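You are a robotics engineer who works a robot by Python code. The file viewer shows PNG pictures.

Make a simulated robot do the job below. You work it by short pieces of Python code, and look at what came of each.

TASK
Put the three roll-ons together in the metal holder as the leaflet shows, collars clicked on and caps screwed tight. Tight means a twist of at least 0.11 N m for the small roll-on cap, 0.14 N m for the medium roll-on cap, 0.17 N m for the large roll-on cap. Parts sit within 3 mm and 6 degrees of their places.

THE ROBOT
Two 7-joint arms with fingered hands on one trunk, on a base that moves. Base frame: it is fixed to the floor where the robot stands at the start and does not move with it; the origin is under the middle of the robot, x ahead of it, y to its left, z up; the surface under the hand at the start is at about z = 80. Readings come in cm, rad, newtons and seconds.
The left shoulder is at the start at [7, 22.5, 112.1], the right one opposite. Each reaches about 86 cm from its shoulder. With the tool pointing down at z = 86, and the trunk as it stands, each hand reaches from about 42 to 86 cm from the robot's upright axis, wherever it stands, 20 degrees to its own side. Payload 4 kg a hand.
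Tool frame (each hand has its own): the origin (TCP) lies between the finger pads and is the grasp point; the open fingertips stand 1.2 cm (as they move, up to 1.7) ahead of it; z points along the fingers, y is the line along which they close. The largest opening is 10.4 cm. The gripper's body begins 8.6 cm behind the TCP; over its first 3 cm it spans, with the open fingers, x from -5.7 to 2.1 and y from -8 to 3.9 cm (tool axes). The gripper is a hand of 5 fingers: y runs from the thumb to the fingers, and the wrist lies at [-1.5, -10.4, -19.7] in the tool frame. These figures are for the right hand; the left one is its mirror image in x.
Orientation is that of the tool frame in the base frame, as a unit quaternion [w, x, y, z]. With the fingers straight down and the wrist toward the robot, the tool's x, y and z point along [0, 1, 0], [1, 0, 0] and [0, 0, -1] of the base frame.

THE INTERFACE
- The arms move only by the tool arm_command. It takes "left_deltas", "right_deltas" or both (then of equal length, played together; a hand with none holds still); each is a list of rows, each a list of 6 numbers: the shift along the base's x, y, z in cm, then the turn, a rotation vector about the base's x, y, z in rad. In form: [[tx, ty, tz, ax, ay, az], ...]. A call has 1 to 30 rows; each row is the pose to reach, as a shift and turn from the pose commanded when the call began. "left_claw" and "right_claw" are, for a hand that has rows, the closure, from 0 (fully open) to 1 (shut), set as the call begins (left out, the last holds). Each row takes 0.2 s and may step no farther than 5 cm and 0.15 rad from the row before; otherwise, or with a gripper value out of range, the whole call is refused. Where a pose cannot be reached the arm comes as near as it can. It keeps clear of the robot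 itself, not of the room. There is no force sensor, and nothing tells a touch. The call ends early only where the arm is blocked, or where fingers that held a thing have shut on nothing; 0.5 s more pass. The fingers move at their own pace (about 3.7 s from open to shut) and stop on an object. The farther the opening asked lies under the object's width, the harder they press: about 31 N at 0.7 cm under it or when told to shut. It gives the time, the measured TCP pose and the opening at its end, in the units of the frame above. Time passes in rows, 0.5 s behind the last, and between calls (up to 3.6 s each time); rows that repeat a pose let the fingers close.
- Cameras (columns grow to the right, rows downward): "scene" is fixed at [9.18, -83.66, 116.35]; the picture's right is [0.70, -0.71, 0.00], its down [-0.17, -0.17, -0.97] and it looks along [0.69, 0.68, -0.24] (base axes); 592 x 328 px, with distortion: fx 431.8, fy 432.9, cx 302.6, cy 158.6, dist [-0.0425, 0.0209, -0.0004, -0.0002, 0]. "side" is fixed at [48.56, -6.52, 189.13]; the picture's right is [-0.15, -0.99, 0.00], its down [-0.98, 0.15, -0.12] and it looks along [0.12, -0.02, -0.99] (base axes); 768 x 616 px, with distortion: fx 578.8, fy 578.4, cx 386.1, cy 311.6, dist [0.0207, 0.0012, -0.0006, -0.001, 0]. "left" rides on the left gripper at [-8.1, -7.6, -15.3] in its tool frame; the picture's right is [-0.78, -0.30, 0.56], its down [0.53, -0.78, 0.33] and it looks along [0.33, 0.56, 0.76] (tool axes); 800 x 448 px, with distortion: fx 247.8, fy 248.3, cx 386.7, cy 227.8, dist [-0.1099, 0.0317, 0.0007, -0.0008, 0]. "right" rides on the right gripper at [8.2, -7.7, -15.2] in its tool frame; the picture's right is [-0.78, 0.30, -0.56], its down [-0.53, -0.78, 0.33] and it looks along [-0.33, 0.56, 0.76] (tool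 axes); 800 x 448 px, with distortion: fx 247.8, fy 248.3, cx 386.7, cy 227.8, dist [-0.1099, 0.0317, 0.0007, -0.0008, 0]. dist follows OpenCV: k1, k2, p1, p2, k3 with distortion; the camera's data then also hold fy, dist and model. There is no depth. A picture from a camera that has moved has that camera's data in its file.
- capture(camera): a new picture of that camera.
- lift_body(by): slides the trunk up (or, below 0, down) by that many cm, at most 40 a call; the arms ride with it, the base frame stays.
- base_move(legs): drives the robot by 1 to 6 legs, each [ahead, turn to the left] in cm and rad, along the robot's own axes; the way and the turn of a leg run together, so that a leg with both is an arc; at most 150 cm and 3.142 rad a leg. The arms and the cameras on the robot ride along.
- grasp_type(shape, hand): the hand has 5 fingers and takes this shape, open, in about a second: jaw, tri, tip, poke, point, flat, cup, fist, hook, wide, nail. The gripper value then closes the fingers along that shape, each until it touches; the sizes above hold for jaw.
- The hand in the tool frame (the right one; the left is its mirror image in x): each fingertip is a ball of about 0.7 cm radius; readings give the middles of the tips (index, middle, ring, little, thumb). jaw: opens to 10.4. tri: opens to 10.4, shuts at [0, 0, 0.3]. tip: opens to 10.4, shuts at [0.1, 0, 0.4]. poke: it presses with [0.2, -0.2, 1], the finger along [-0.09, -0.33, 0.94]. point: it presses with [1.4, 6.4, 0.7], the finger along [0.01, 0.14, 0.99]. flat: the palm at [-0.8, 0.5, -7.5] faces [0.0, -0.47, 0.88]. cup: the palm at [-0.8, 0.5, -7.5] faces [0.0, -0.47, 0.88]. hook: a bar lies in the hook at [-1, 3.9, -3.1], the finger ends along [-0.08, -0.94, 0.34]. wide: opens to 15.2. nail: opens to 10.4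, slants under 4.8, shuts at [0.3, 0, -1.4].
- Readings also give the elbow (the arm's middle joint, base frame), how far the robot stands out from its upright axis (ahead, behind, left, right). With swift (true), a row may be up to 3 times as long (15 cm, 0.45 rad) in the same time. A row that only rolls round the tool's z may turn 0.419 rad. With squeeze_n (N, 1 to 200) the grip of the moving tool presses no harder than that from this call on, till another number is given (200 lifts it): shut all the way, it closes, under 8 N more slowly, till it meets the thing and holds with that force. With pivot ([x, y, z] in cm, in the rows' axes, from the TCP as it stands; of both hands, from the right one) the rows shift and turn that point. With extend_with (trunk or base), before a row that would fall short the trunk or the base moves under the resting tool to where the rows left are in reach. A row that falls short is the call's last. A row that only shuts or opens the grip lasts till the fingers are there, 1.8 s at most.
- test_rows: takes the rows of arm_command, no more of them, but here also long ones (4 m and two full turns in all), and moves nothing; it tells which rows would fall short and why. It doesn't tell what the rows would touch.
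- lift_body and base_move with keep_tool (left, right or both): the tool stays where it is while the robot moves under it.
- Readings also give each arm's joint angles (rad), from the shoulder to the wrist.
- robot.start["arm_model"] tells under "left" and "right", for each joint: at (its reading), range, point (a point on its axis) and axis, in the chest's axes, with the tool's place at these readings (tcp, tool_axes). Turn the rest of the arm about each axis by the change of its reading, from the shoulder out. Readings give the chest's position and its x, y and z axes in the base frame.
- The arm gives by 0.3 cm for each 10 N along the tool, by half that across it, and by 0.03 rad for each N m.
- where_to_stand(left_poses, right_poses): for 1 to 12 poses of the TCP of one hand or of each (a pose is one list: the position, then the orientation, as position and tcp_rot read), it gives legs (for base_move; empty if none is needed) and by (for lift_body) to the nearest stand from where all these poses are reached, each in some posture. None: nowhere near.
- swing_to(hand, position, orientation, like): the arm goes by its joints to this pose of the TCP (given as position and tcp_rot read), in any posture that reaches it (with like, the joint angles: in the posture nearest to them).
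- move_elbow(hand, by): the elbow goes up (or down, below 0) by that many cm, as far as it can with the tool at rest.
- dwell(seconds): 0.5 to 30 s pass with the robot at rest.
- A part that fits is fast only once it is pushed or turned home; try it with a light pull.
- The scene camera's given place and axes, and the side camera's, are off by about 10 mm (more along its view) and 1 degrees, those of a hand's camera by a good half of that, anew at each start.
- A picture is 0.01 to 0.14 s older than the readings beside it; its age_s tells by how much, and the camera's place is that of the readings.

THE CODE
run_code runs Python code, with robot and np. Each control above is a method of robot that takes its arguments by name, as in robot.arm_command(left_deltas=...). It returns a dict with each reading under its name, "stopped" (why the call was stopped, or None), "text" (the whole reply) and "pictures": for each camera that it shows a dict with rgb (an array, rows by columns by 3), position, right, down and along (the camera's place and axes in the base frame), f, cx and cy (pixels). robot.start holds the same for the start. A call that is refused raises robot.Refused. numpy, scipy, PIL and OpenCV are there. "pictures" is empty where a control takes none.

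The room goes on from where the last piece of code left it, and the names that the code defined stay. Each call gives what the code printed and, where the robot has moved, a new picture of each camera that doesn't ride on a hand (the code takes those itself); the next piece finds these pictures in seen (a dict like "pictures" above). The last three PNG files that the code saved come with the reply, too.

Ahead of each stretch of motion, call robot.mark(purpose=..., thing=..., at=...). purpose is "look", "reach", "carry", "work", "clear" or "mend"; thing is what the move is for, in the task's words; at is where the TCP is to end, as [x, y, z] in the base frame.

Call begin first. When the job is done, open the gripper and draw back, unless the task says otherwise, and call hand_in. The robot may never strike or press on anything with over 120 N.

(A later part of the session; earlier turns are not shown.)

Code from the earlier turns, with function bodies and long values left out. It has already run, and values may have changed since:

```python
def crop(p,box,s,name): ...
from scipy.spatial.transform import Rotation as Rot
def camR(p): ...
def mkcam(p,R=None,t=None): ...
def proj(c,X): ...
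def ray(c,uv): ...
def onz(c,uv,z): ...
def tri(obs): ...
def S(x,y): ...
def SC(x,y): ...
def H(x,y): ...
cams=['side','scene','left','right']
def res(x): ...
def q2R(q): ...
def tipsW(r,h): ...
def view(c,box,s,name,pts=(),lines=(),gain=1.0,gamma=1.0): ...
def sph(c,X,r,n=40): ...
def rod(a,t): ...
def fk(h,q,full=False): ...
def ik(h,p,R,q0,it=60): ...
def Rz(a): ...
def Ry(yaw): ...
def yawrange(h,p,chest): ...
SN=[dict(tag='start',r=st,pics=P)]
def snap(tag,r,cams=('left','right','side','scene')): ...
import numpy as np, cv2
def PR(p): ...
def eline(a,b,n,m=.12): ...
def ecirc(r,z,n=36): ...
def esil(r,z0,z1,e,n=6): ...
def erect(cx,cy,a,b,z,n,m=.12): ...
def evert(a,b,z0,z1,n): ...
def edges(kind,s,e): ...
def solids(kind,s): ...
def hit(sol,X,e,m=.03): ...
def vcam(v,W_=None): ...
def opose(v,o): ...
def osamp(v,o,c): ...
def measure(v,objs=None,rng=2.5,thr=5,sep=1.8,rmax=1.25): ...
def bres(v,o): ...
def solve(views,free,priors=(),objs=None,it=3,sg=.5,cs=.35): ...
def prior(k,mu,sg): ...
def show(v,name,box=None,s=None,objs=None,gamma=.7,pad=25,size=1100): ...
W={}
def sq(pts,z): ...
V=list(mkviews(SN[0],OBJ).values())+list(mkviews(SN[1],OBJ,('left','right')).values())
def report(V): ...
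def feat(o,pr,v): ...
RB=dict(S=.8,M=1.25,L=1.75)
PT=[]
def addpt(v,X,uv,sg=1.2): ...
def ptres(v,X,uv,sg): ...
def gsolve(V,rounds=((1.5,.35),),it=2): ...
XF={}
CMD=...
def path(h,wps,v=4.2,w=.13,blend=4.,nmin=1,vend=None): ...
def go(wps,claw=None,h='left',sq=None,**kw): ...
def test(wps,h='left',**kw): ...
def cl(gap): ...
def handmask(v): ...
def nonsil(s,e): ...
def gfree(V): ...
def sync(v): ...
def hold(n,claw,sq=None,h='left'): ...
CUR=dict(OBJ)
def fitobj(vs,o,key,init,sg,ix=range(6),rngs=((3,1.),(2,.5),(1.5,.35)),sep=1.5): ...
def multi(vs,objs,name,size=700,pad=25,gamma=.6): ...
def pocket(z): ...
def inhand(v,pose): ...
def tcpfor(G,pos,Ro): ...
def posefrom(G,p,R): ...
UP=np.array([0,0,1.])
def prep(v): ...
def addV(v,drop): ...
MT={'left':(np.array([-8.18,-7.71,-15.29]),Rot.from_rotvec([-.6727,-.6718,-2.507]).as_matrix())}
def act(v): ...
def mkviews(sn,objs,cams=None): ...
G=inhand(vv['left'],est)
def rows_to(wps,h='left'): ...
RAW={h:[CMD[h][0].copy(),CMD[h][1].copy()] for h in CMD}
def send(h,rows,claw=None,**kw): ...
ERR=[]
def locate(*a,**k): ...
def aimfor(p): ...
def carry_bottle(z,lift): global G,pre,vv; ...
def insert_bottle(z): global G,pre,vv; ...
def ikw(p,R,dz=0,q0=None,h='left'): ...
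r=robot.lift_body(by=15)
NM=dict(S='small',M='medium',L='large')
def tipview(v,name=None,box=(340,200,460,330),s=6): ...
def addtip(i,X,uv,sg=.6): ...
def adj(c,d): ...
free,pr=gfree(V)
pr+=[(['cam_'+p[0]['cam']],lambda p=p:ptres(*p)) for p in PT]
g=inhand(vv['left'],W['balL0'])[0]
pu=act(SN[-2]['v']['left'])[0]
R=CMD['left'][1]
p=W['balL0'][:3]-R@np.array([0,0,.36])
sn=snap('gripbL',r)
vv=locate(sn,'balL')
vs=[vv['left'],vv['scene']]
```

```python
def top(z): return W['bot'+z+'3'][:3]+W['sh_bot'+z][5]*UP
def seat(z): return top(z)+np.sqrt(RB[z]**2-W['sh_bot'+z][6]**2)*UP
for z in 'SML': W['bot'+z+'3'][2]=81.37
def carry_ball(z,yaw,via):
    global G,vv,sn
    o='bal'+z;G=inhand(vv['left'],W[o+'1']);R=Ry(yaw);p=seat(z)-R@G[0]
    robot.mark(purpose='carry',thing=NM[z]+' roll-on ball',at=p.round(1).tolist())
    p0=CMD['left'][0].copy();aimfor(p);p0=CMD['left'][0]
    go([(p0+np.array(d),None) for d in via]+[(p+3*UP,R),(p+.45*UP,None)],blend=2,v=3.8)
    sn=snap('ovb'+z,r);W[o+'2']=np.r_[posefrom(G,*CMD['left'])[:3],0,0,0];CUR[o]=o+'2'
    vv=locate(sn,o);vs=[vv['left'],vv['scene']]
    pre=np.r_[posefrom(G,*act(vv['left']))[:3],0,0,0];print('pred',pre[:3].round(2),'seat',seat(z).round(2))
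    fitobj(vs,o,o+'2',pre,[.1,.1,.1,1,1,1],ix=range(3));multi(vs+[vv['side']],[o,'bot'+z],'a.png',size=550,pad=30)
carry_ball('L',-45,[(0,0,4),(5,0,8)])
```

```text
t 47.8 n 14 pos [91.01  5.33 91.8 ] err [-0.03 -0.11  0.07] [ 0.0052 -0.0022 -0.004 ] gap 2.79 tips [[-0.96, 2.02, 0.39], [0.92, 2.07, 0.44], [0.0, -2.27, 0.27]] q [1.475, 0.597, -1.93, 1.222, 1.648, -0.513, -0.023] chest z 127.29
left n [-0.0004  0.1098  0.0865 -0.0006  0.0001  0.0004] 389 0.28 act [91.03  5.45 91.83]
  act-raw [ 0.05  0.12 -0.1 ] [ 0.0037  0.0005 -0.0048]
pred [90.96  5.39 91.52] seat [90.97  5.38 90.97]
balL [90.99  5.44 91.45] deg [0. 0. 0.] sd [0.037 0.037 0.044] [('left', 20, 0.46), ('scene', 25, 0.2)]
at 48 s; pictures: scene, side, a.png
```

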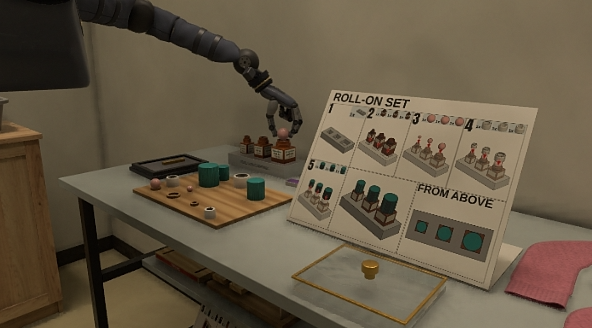

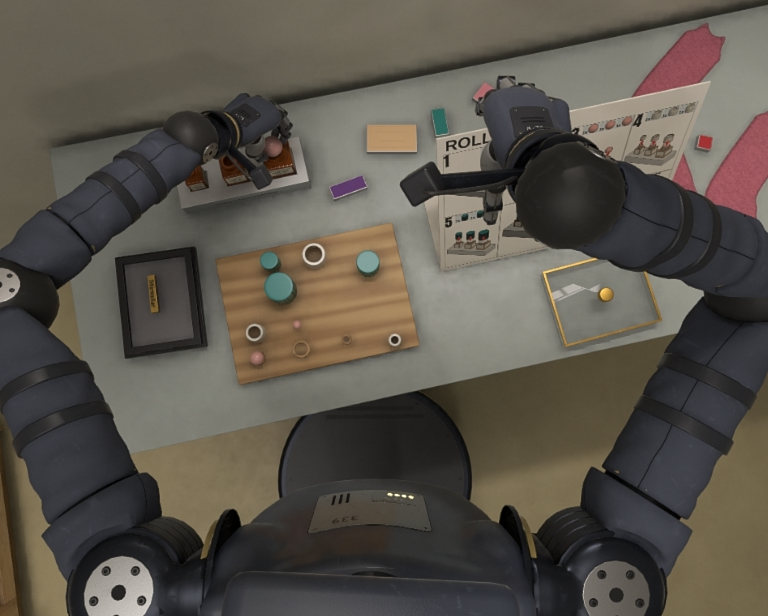

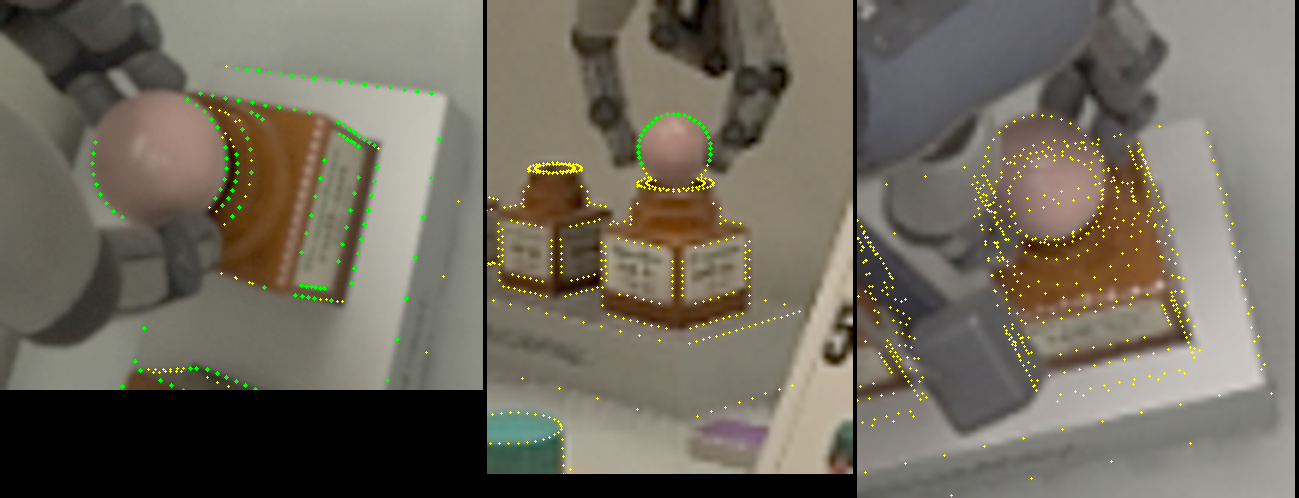

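```python
def set_ball(z,gap):
    o='bal'+z;addV(vv['left'],[o]);sync(vv['left']);d=seat(z)-W[o+'2'][:3]
    send('left',[np.r_[d*[1,1,.6],0,0,0],np.r_[d,0,0,0]])
    robot.mark(purpose='clear',thing=NM[z]+' roll-on ball',at=(CMD['left'][0]+4.5*UP).round(1).tolist())
    hold(1,cl(gap));W[o+'3']=np.r_[seat(z),0,0,0];CUR[o]=o+'3'
def reach_ball(z,yaw,gap,hov):
    global vv,sn
    o='bal'+z;b=W[o+'0'][:3];gp=b+.36*UP
    robot.mark(purpose='reach',thing=NM[z]+' roll-on ball',at=gp.round(1).tolist());aimfor(gp)
    go([(CMD['left'][0]+4.8*UP,None),(b+[6,0,8.5],Ry(yaw)),(b+[0,0,5.5],None),(gp+hov*UP,None)],claw=cl(gap),blend=1.8)
    sn=snap('atb'+z,r);vv=locate(sn,o);vs=[vv['left'],vv['scene']]
    fitobj(vs,o,o+'0',W[o+'0'],[.07,.07,.07,1,1,1],ix=range(3));print(inhand(vv['left'],W[o+'0'])[0]);multi(vs,[o],'a.png',size=600,pad=40)
set_ball('L',4.3)
reach_ball('M',-60,4.0,.7)
fitobj([vv['side'],vv['scene']],'balL','balL3',W['balL3'],[.2,.2,.3,1,1,1],ix=range(3));multi([vv['side'],vv['scene']],['balL','botL'],'b.png',size=500)
```

```text
t 48.7 n 2 pos [90.97  5.42 91.33] err [-0.04  0.02 -0.02] [-0.0001 -0.0001 -0.0009] gap 2.79 tips [[-0.96, 2.02, 0.39], [0.92, 2.07, 0.44], [0.0, -2.27, 0.27]] q [1.468, 0.593, -1.93, 1.218, 1.642, -0.506, -0.019] chest z 127.26
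t 50.2 n 1 pos [90.99  5.4  91.31] err [-0.02  0.   -0.04] [-0.0001 -0.0001 -0.0009] gap 4.13 tips [[-0.94, 2.84, 0.43], [0.86, 2.81, 0.37], [0.05, -3.02, 0.4]] q [1.466, 0.593, -1.93, 1.216, 1.642, -0.506, -0.021] chest z 127.26
t 53.4 n 14 pos [55.92 14.45 83.56] err [ 0.09 -0.11  0.05] [ 0.0025 -0.0014 -0.0036] gap 3.87 tips [[-0.88, 2.68, 0.4], [0.83, 2.7, 0.38], [0.02, -2.77, 0.29]] q [1.103, 1.281, -2.068, 2.258, 0.227, -0.442, 0.782] chest z 127.17
left n [-0.0787  0.0754 -0.0469  0.0001  0.0015  0.0007] 345 0.28 act [55.83 14.44 83.51]
  act-raw [ 0.03  0.05 -0.03] [ 0.0024 -0.     -0.0013]
balM [55.82 14.56 82.44] deg [0. 0. 0.] sd [0.039 0.026 0.042] [('left', 37, 0.54), ('scene', 31, 0.3)]
[ 0.04550265 -0.10580426  1.06710357]
balL [90.99  5.38 90.95] deg [0. 0. 0.] sd [0.032 0.032 0.049] [('side', 24, 0.15), ('scene', 22, 0.12)]
at 53 s; pictures: scene, side, a.png, b.png
```

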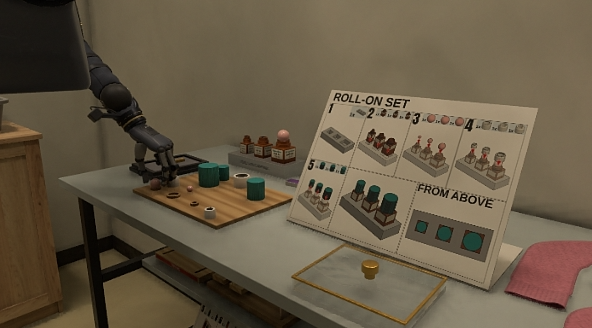

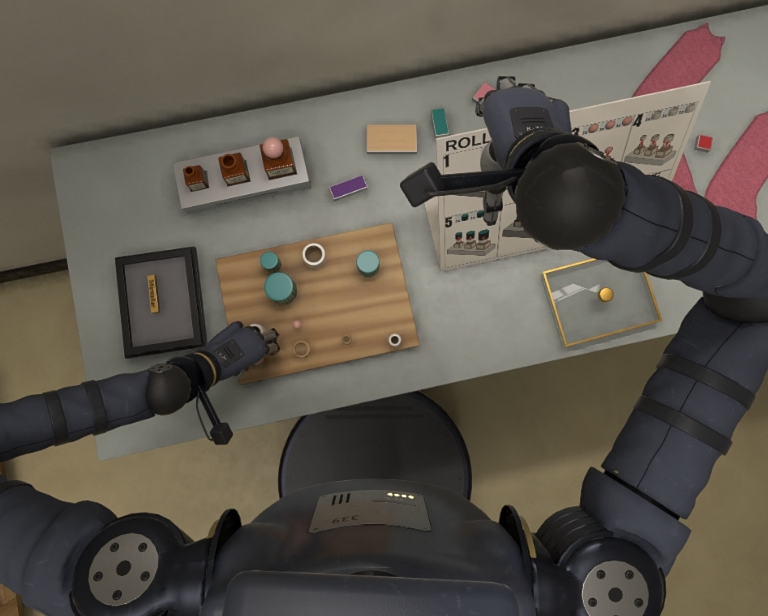

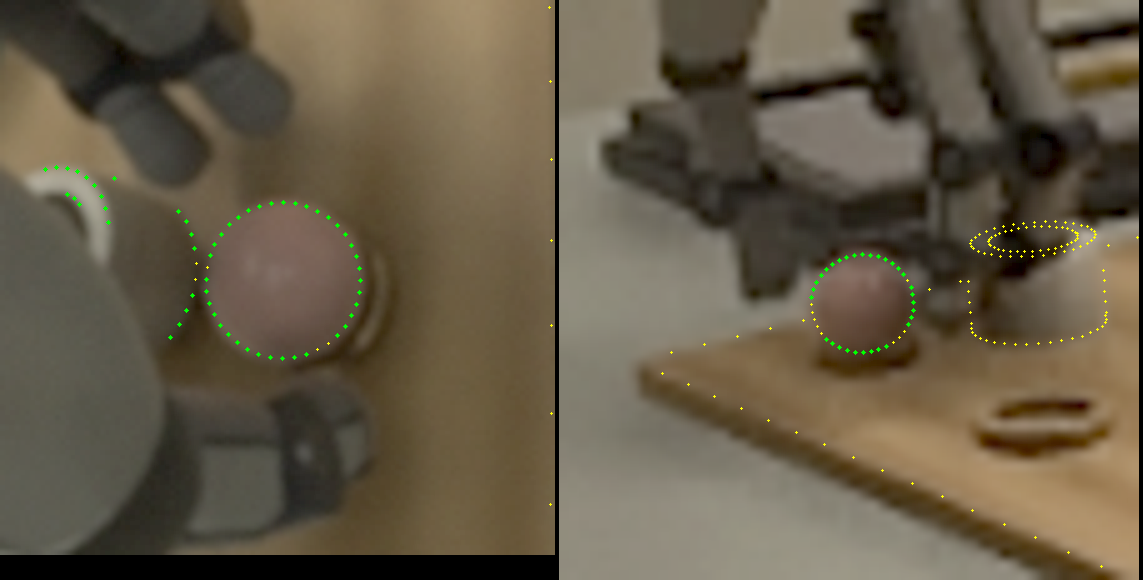

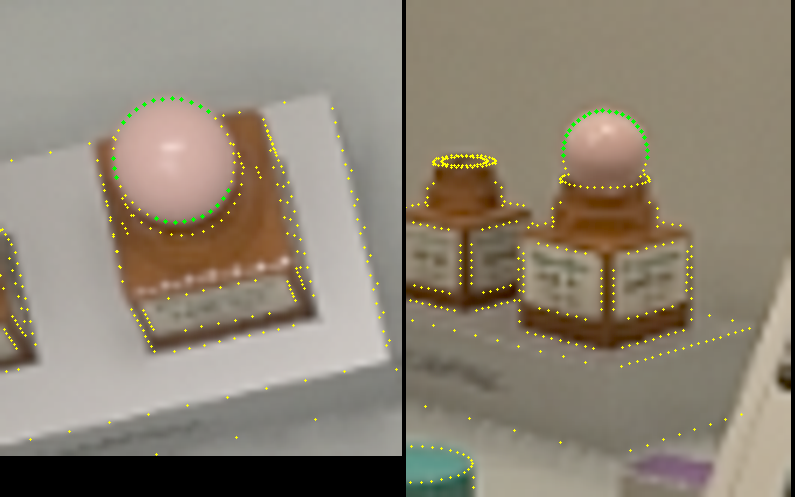

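```python
def grip_ball(z,off=(0,0,.36),sq=8):
    global vv,sn
    o='bal'+z;addV(vv['left'],[]);sync(vv['left']);R=CMD['left'][1];p=W[o+'0'][:3]-R@np.array(off)
    go([(p,None)],v=1,nmin=3)
    hold(1,1,sq=sq)
    sn=snap('gripb'+z,r);vv=locate(sn,o);vs=[vv['left'],vv['scene']]
    fitobj(vs,o,o+'1',W[o+'0'],[.2,.2,.1,1,1,1],ix=range(3));g=inhand(vv['left'],W[o+'1'])[0];print(g);multi(vs,[o],'b.png',size=500,pad=40);return g
g=grip_ball('M')
assert np.abs(g-[0,0,.35]).max()<.25 and 1.3<r['left_finger_gap']<2.1
carry_ball('M',-45,[(0,0,4),(5,0,8)])
```

```text
t 54.5 n 3 pos [55.73 14.54 82.87] err [-0.09 -0.02  0.07] [-0.0015 -0.001   0.0002] gap 3.87 tips [[-0.88, 2.68, 0.4], [0.83, 2.7, 0.38], [0.02, -2.77, 0.29]] q [1.072, 1.274, -2.054, 2.239, 0.194, -0.429, 0.803] chest z 127.17
t 56.2 n 1 pos [55.82 14.54 82.63] err [-0.   -0.02 -0.17] [-0.0015 -0.001   0.0002] gap 1.55 tips [[-0.92, 1.23, 0.59], [0.94, 1.52, 0.39], [0.07, -1.74, 0.35]] q [1.073, 1.274, -2.056, 2.238, 0.197, -0.429, 0.801] chest z 127.16
left n [0.0267 0.1008 0.0763 0.0003 0.0019 0.0006] 394 0.31 act [55.84 14.64 82.71]
  act-raw [ 0.04  0.14 -0.13] [ 0.0015  0.0003 -0.0008]
balM [55.8  14.67 82.49] deg [0. 0. 0.] sd [0.049 0.085 0.057] [('left', 10, 0.22), ('scene', 22, 0.17)]
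[-0.0172688  -0.04351644  0.21265439]
t 59.5 n 14 pos [90.63 13.49 90.81] err [ 0.19 -0.06 -0.11] [ 0.0018  0.0008 -0.0014] gap 1.39 tips [[-0.92, 1.23, 0.59], [0.87, 1.44, 0.33], [-0.01, -1.88, 0.25]] q [1.473, 0.759, -1.948, 1.251, 1.833, -0.494, -0.286] chest z 127.18
left n [-0.0156  0.0772  0.0605 -0.0004  0.0009 -0.0005] 466 0.27 act [90.57 13.58 90.89]
  act-raw [ 0.18  0.14 -0.15] [ 0.0035  0.0026 -0.0055]
pred [90.52 13.6  90.68] seat [90.4  13.57 90.26]
balM [90.45 13.65 90.59] deg [0. 0. 0.] sd [0.043 0.042 0.048] [('left', 14, 0.54), ('scene', 23, 0.2)]
at 59 s; pictures: scene, side, b.png, a.png
```

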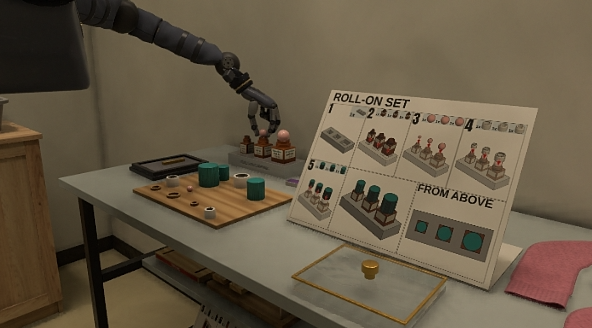

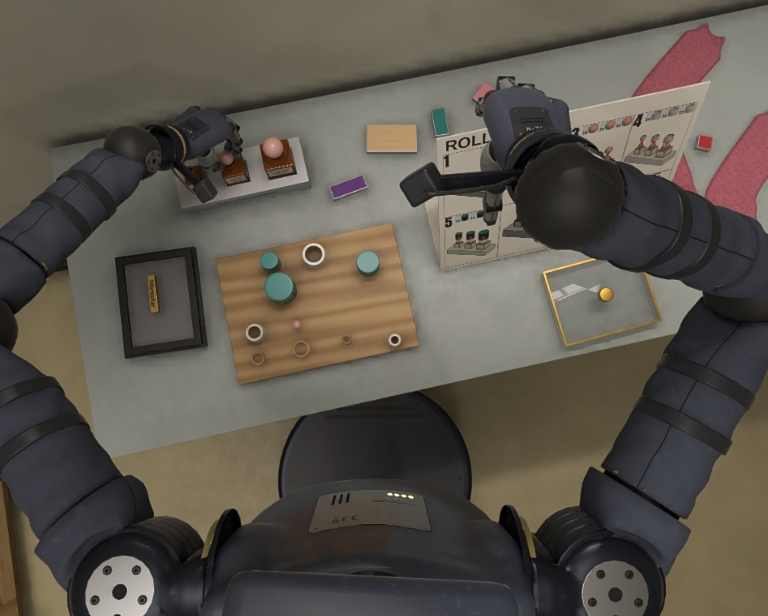

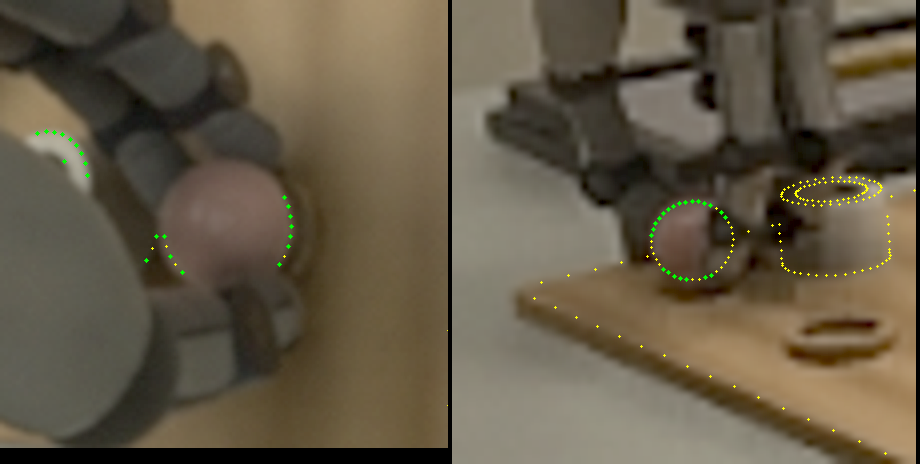

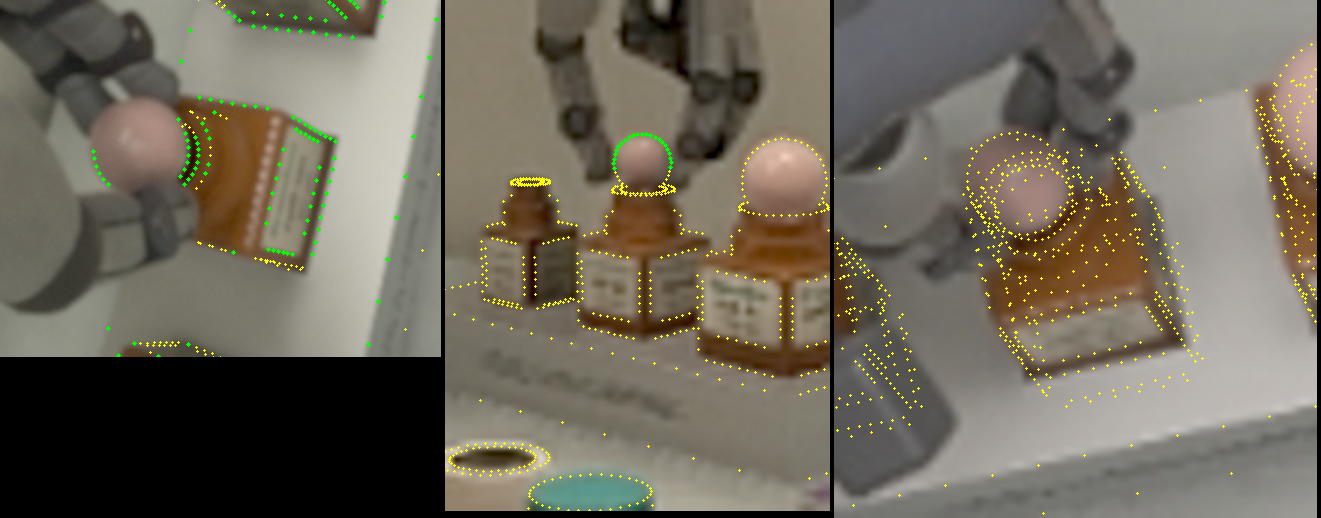

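```python
set_ball('M',3.3)
b=W['balS0'][:3]
for yaw in(65,75):
    test([(CMD['left'][0]+4.8*UP,None),(b+[6,0,8.5],Ry(yaw)),(b+[0,0,7],None),(b+.4*UP,None),(b+7*UP,None),(seat('S')+3*UP,Ry(0))])
    print(ikw(b+.4*UP,Ry(yaw),15),ikw(b+7*UP,Ry(yaw),15))
```

```text
t 60.1 n 2 pos [90.42 13.45 90.57] err [-0.09 -0.05  0.01] [ 0.0003 -0.0003  0.0003] gap 1.39 tips [[-0.92, 1.23, 0.59], [0.87, 1.44, 0.33], [-0.01, -1.88, 0.25]] q [1.487, 0.754, -1.984, 1.255, 1.852, -0.471, -0.286] chest z 127.19
t 61.6 n 1 pos [90.41 13.46 90.57] err [-0.1  -0.04  0.01] [ 0.0003 -0.0003  0.0003] gap 3.23 tips [[-0.91, 2.38, 0.37], [0.96, 2.33, 0.37], [0.0, -2.54, 0.3]] q [1.487, 0.754, -1.984, 1.255, 1.852, -0.471, -0.286] chest z 127.19
every row is in reach
left fingertips at the last pose, as now bent (base frame): [[92.2, 19.7, 92.0], [92.1, 21.5, 92.0], [89.0, 23.1, 98.0], [88.9, 24.2, 98.7], [87.3, 20.6, 92.1]]
(array([ 0.95611051,  0.42843554, -1.75734296,  1.90730994,  0.7153568 , -2.00208775,  2.86493632]), np.float64(8.666095984024135e-05)) (array([ 1.20732096,  0.4233318 , -1.84975534,  2.05382243,  0.98394489, -2.00713   ,  3.00197   ]), np.float64(0.0019034644547267377))
left hand would fall short: row 17, 18, 19 (row 17: joint 6, 7 at its end (1 is at the shoulder); short by 1.0 cm and 0.017 rad; another posture of the arm reaches the last pose; with extend_with the robot looks for a place from which the rows are in reach)
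left fingertips at the last pose, as now bent (base frame): [[92.2, 19.7, 92.0], [92.1, 21.5, 92.0], [89.0, 23.1, 98.0], [88.9, 24.2, 98.7], [87.3, 20.6, 92.1]]
(array([ 0.96727355,  0.4079301 , -1.73524692,  1.84861805,  0.8302681 , -2.00713   ,  3.00197   ]), np.float64(0.005143565492386564)) (array([ 1.15808125,  0.45473011, -1.75328734,  1.96873046,  1.03033183, -2.00713   ,  3.00197   ]), np.float64(0.07382762033954422))
at 62 s; pictures: scene, side
```

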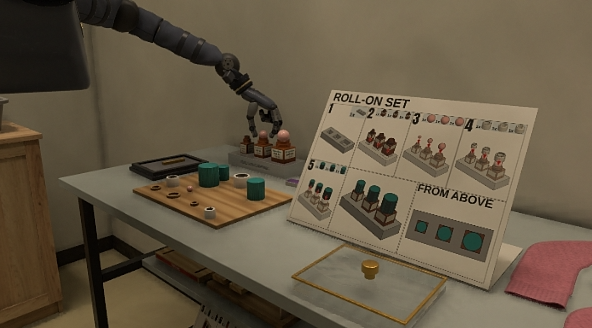

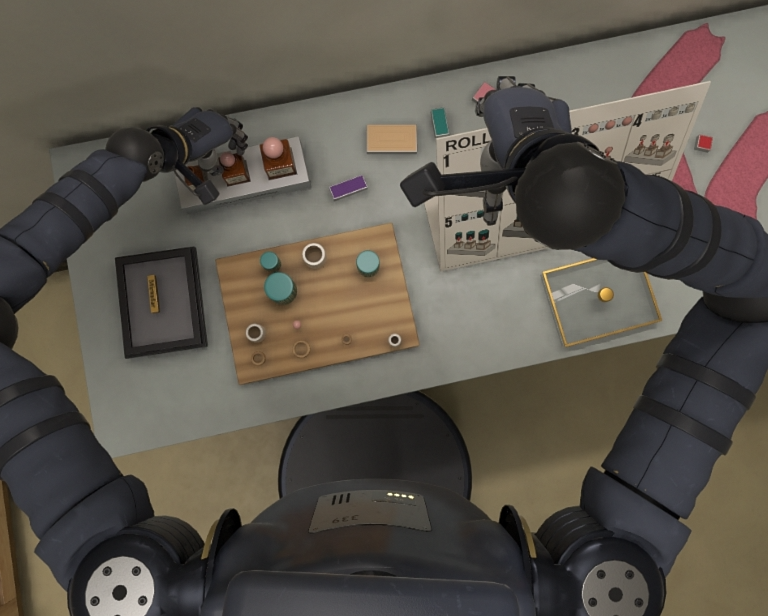

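```python
b=W['balS0'][:3];Rs_=Ry(62);Rs_=rod(Rs_[:,1],-np.radians(3))@Rs_;print(-Rs_[:,2])
gp=b+.4*UP
robot.mark(purpose='reach',thing='small roll-on ball',at=gp.round(1).tolist());aimfor(gp)
wp=[(CMD['left'][0]+4.8*UP,None),(b+[0,0,7.5],Rs_),(gp+2*UP,None)]
print((path('left',wp,blend=1.5)[:,:3]+CMD['left'][0]).round(1)[-8:])
assert Rs_[0,2]>0
go(wp,claw=cl(2.6),blend=1.5,w=.145)
sn=snap('atbS',r);vv=locate(sn,'balS');vs=[vv['left'],vv['scene']]
fitobj(vs,'balS','balS0',W['balS0'],[.07,.07,.03,1,1,1],ix=range(3));print(inhand(vv['left'],W['balS0'])[0]);multi(vs+[vv['side']],['balS'],'a.png',size=600,pad=60)
fitobj([vv['side'],vv['scene']],'balM','balM3',W['balM3'],[.2,.2,.3,1,1,1],ix=range(3));print(seat('M'))
```

```text
[-0.04620991  0.02457024  0.99862953]
[[69.3  8.6 91. ]
 [67.3  8.2 90.6]
 [65.3  7.7 90.2]
 [63.4  7.3 89.8]
 [61.4  6.8 89.4]
 [60.8  6.7 86.8]
 [60.8  6.7 85. ]
 [60.8  6.7 84.2]]
t 65.6 n 18 pos [60.7   6.38 84.08] err [-0.14 -0.31 -0.09] [-0.0009 -0.0072 -0.0065] gap 2.71 tips [[-0.89, 2.01, 0.37], [0.92, 2.01, 0.31], [0.0, -2.1, 0.28]] q [1.108, 0.419, -1.915, 2.005, 0.784, -1.943, 2.981] chest z 127.09
left n [ 0.0674  0.0045  0.0746 -0.0007 -0.0001 -0.0013] 350 0.21 act [60.8   6.43 84.09]
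  act-raw [-0.01 -0.11 -0.13] [-0.0017 -0.0058 -0.0081]
balS [60.86  6.7  81.78] deg [0. 0. 0.] sd [0.016 0.023 0.028] [('left', 39, 0.19), ('scene', 37, 0.46)]
[0.21363663 0.261746   2.30136801]
balM [90.38 13.59 90.2 ] deg [0. 0. 0.] sd [0.037 0.035 0.051] [('side', 16, 0.12), ('scene', 19, 0.03)]
[90.39667981 13.56906563 90.25880702]
at 66 s; pictures: scene, side, a.png
```

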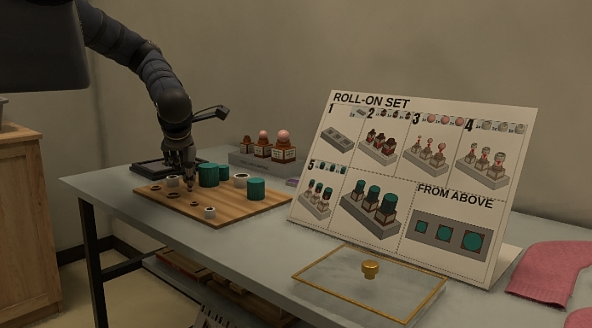

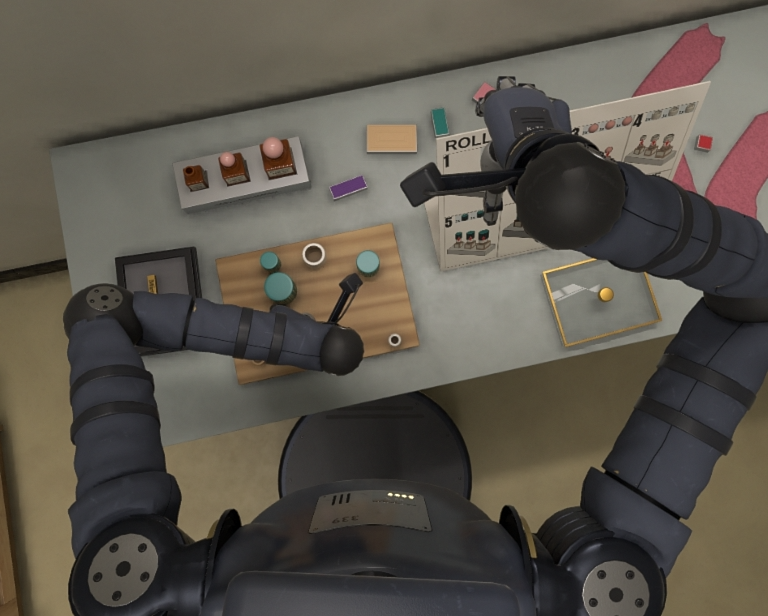

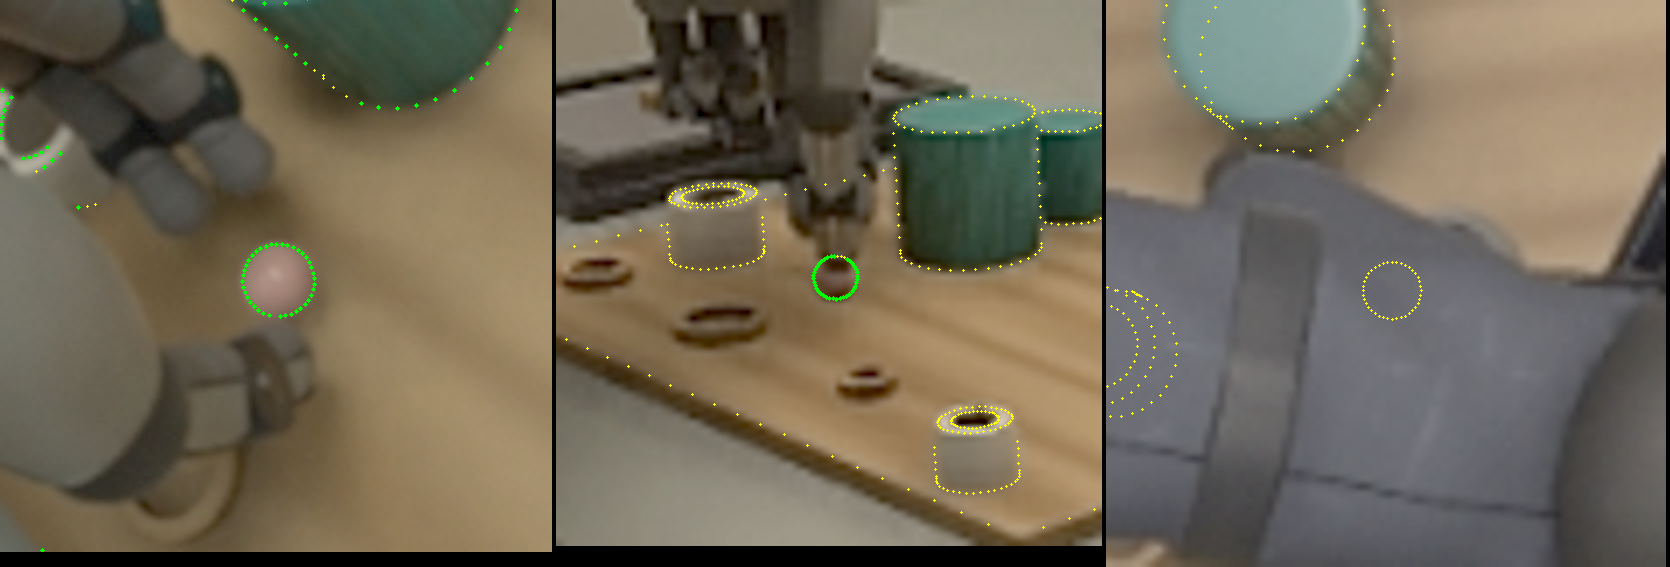

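```python
addV(vv['left'],[]);sync(vv['left'])
R=Ry(60);R=rod(R[:,1],-np.radians(2))@R;p=W['balS0'][:3]-R@np.array([0,.03,.40])
go([(p+.9*UP,R),(p,None)],v=1,nmin=4,blend=.4)
sn=snap('at2bS',r);vv=locate(sn,'balS');vs=[vv['left']]
fitobj(vs,'balS','balS1',W['balS0'],[.1,.1,.01,1,1,1],ix=range(3));print(inhand(vv['left'],W['balS1'])[0]);multi(vs+[vv['scene']],['balS'],'a.png',size=700,pad=45)
```

```text
t 67.0 n 5 pos [60.8   6.85 82.15] err [-0.03  0.17 -0.03] [0.0043 0.0048 0.006 ] gap 2.71 tips [[-0.89, 2.01, 0.37], [0.92, 2.01, 0.31], [0.0, -2.1, 0.28]] q [1.089, 0.421, -1.936, 1.958, 0.759, -1.899, 2.932] chest z 127.09
left n [ 0.1202 -0.0311  0.1231 -0.0004 -0.0015 -0.0011] 295 0.21 act [60.96  6.82 82.25]
  act-raw [ 0.12  0.03 -0.06] [ 0.0026 -0.0023 -0.0041]
balS [60.83  6.69 81.78] deg [0. 0. 0.] sd [0.015 0.02  0.01 ] [('left', 36, 0.21)]
[ 0.06694001 -0.17646966  0.47023065]
at 67 s; pictures: scene, side, a.png
```

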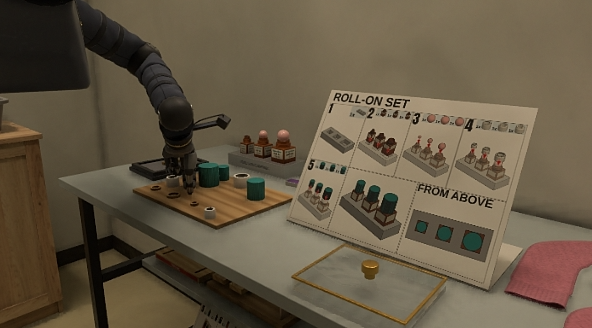

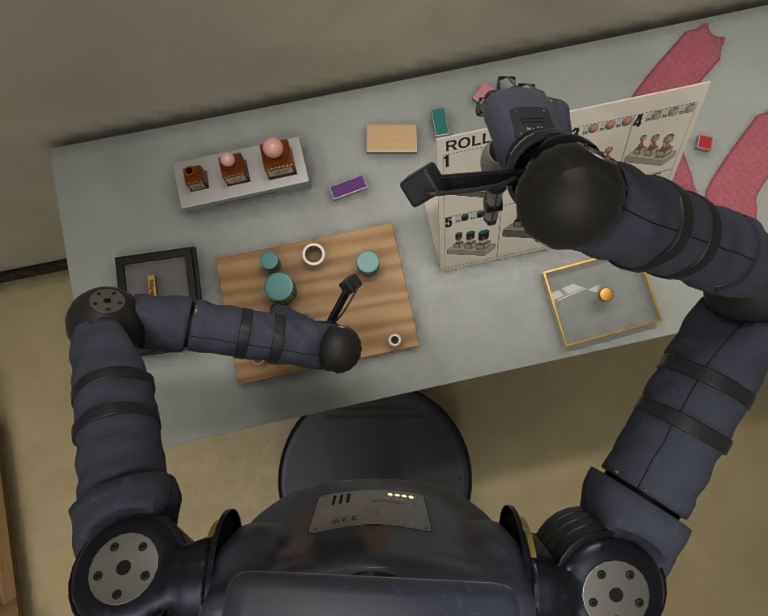

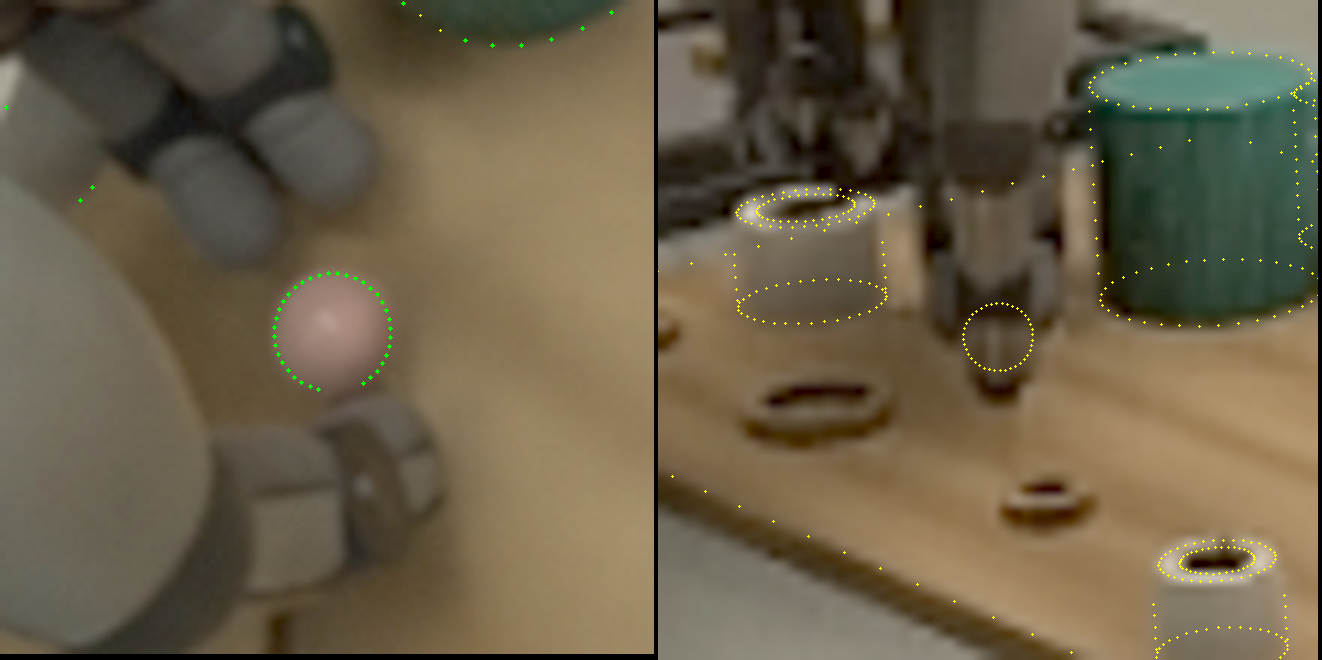

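```python
R=CMD['left'][1];d=R@np.array([.03,-.2,.07])
send('left',[np.r_[d,0,0,0]]*8,1,squeeze_n=5)
sn=snap('gripbS',r);vv=locate(sn,'balS');vs=[vv['left']];vv['left']['mask']=None
fitobj(vs,'balS','balS1',W['balS0'],[.1,.1,.03,1,1,1],ix=range(3));print(inhand(vv['left'],W['balS1'])[0]);multi(vs+[vv['scene']],['balS'],'a.png',size=700,pad=45)
```

```text
t 68.9 n 8 pos [60.72  6.7  82.13] err [0.01 0.18 0.02] [0.0043 0.0048 0.006 ] gap 0.88 tips [[-0.93, 1.13, 0.36], [0.84, 1.11, 0.39], [0.03, -1.26, 0.41]] q [1.087, 0.415, -1.934, 1.958, 0.759, -1.901, 2.936] chest z 127.09
left n [ 0.1673 -0.0398  0.1195 -0.0002 -0.0015 -0.0016] 297 0.22 act [60.84  6.63 82.25]
  act-raw [ 0.12 -0.    0.01] [ 0.0025 -0.0021 -0.0032]
balS [60.94  6.8  81.78] deg [0. 0. 0.] sd [0.019 0.031 0.029] [('left', 34, 0.2)]
[0.00416527 0.19787732 0.46742647]
at 69 s; pictures: scene, side, a.png
```

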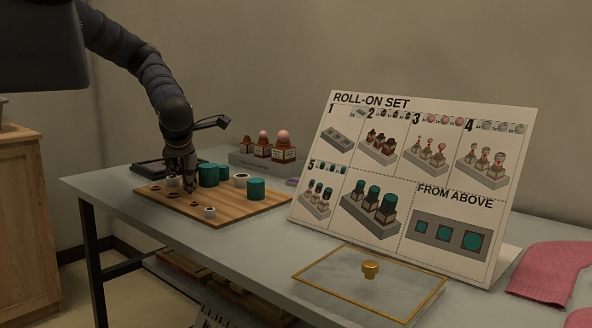

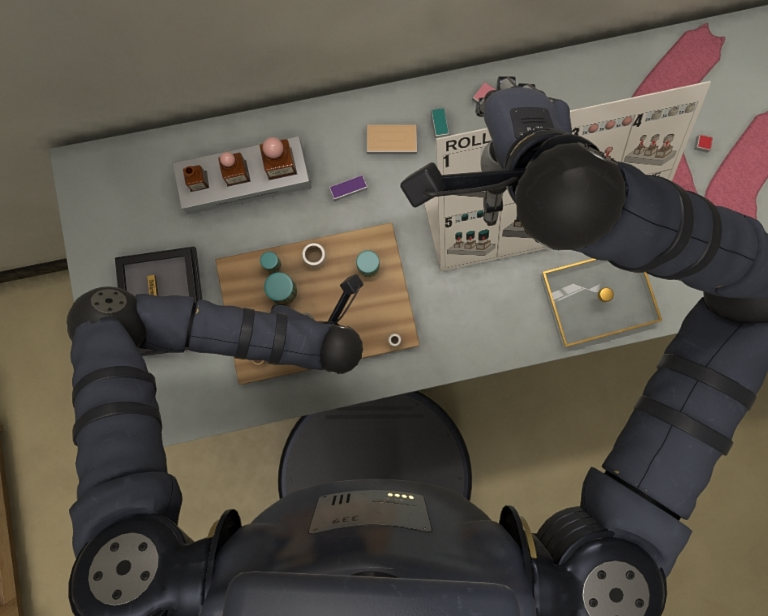

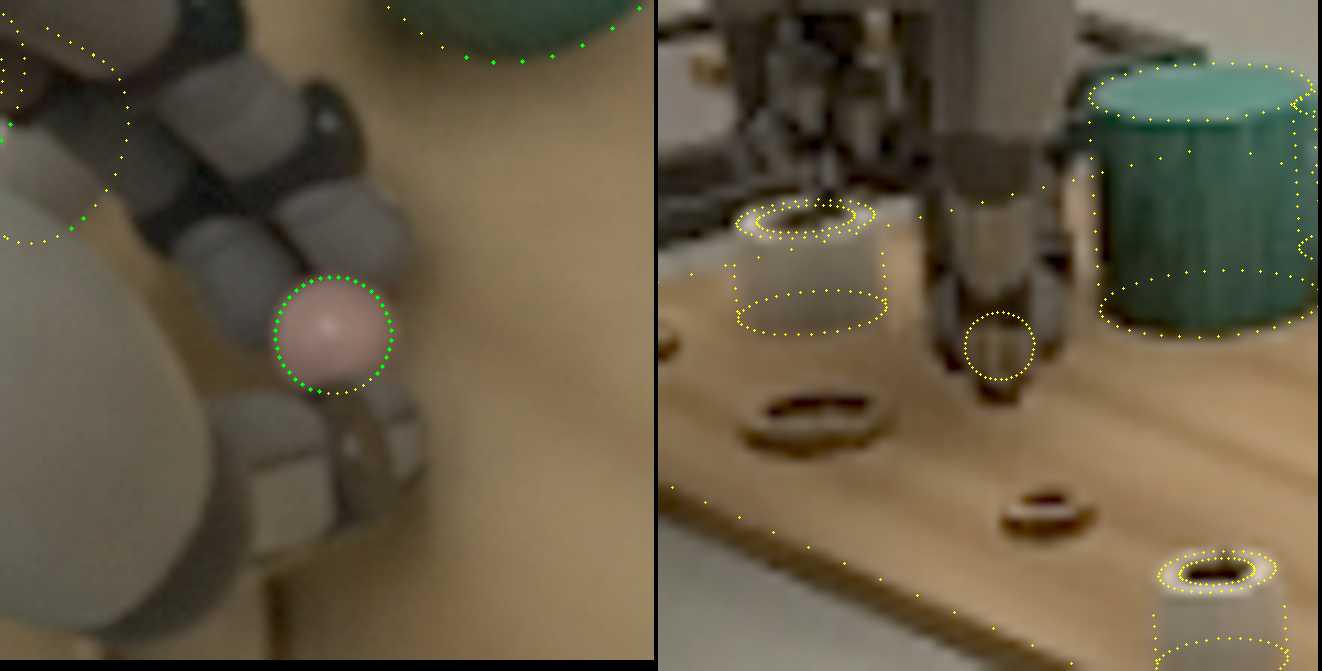

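```python
robot.mark(purpose='carry',thing='small roll-on ball',at=(seat('S')+.45*UP).round(1).tolist())
G=inhand(vv['left'],W['balS1'])
send('left',[[0,0,z,0,0,0] for z in(.05,.4,1.1,1.8)])
sn=snap('liftbS',r);W['balS2']=np.r_[posefrom(G,*CMD['left'])[:3],0,0,0];CUR['balS']='balS2';vv=locate(sn,'balS');vs=[vv['left']];vv['left']['mask']=None
fitobj(vs,'balS','balS1',np.r_[posefrom(G,*act(vv['left']))[:3],0,0,0],[.1,.1,.03,1,1,1],ix=range(3));print(inhand(vv['left'],W['balS1'])[0]);multi(vs+[vv['scene']],['balS'],'a.png',size=500,pad=45)
```

```text
t 70.1 n 4 pos [60.7   6.68 83.97] err [-0.01  0.16  0.06] [0.0044 0.0048 0.0036] gap 0.89 tips [[-0.93, 1.13, 0.36], [0.84, 1.11, 0.39], [-0.05, -1.29, 0.34]] q [1.121, 0.422, -1.922, 2.004, 0.796, -1.93, 2.944] chest z 127.07
left n [ 0.1926 -0.0372  0.0749 -0.0009 -0.0013 -0.0015] 344 0.23 act [60.87  6.62 84.04]
  act-raw [ 0.15 -0.01  0.  ] [ 0.0004 -0.0018 -0.0057]
balS [61.    6.78 83.57] deg [0. 0. 0.] sd [0.02  0.033 0.029] [('left', 35, 0.46)]
[-0.02500988  0.19743006  0.467786  ]
at 70 s; pictures: scene, side, a.png
```

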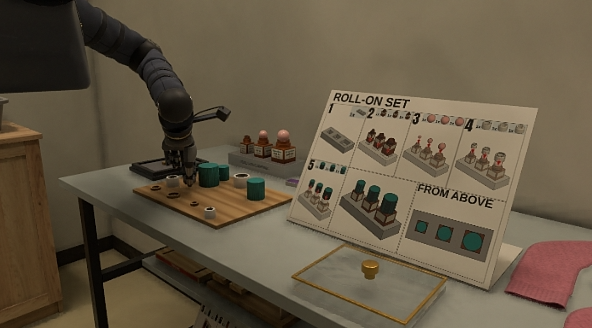

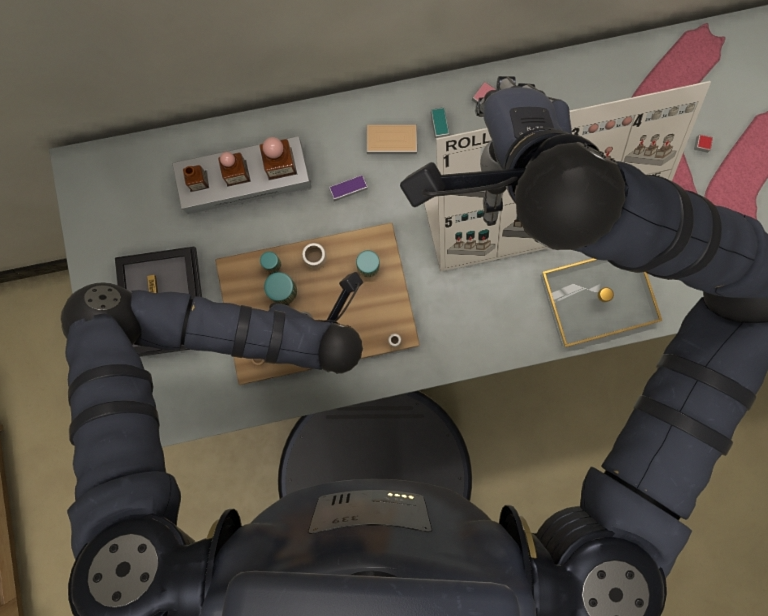

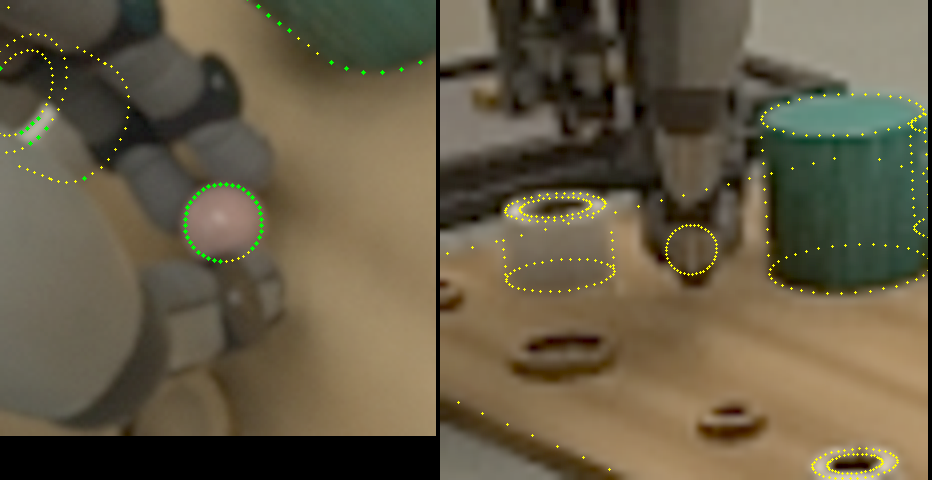

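```python
addV(vv['left'],['balS'])
carry_ball('S',-25,[(0,0,5.5)])
vv['left']['mask']=None
pre=np.r_[posefrom(G,*act(vv['left']))[:3],0,0,0]
fitobj([vv['left'],vv['scene']],'balS','balS2',pre,[.1,.1,.05,1,1,1],ix=range(3));multi([vv['left'],vv['scene']],['balS'],'a.png',size=800,pad=45)
```

```text
t 73.8 n 16 pos [89.53 20.77 90.4 ] err [-0.24 -0.05  0.12] [-0.0054  0.0084  0.0044] gap 0.89 tips [[-0.93, 1.13, 0.36], [0.84, 1.11, 0.39], [-0.05, -1.29, 0.34]] q [1.567, 0.888, -2.117, 1.393, 1.4, -0.415, 0.414] chest z 127.12
left n [ 0.0734 -0.0108 -0.0018 -0.0008 -0.0001  0.0001] 368 0.3 act [89.64 20.75 90.42]
  act-raw [ 0.01  0.05 -0.01] [-0.0016  0.0065 -0.0009]
pred [89.81 20.64 89.95] seat [89.94 20.72 89.37]
balS [89.81 20.65 89.85] deg [0. 0. 0.] sd [0.06  0.052 0.049] [('left', 5, 0.37), ('scene', 23, 0.2)]
balS [89.79 20.65 89.9 ] deg [0. 0. 0.] sd [0.039 0.03  0.037] [('left', 26, 0.36), ('scene', 23, 0.26)]
at 74 s; pictures: scene, side, a.png
```

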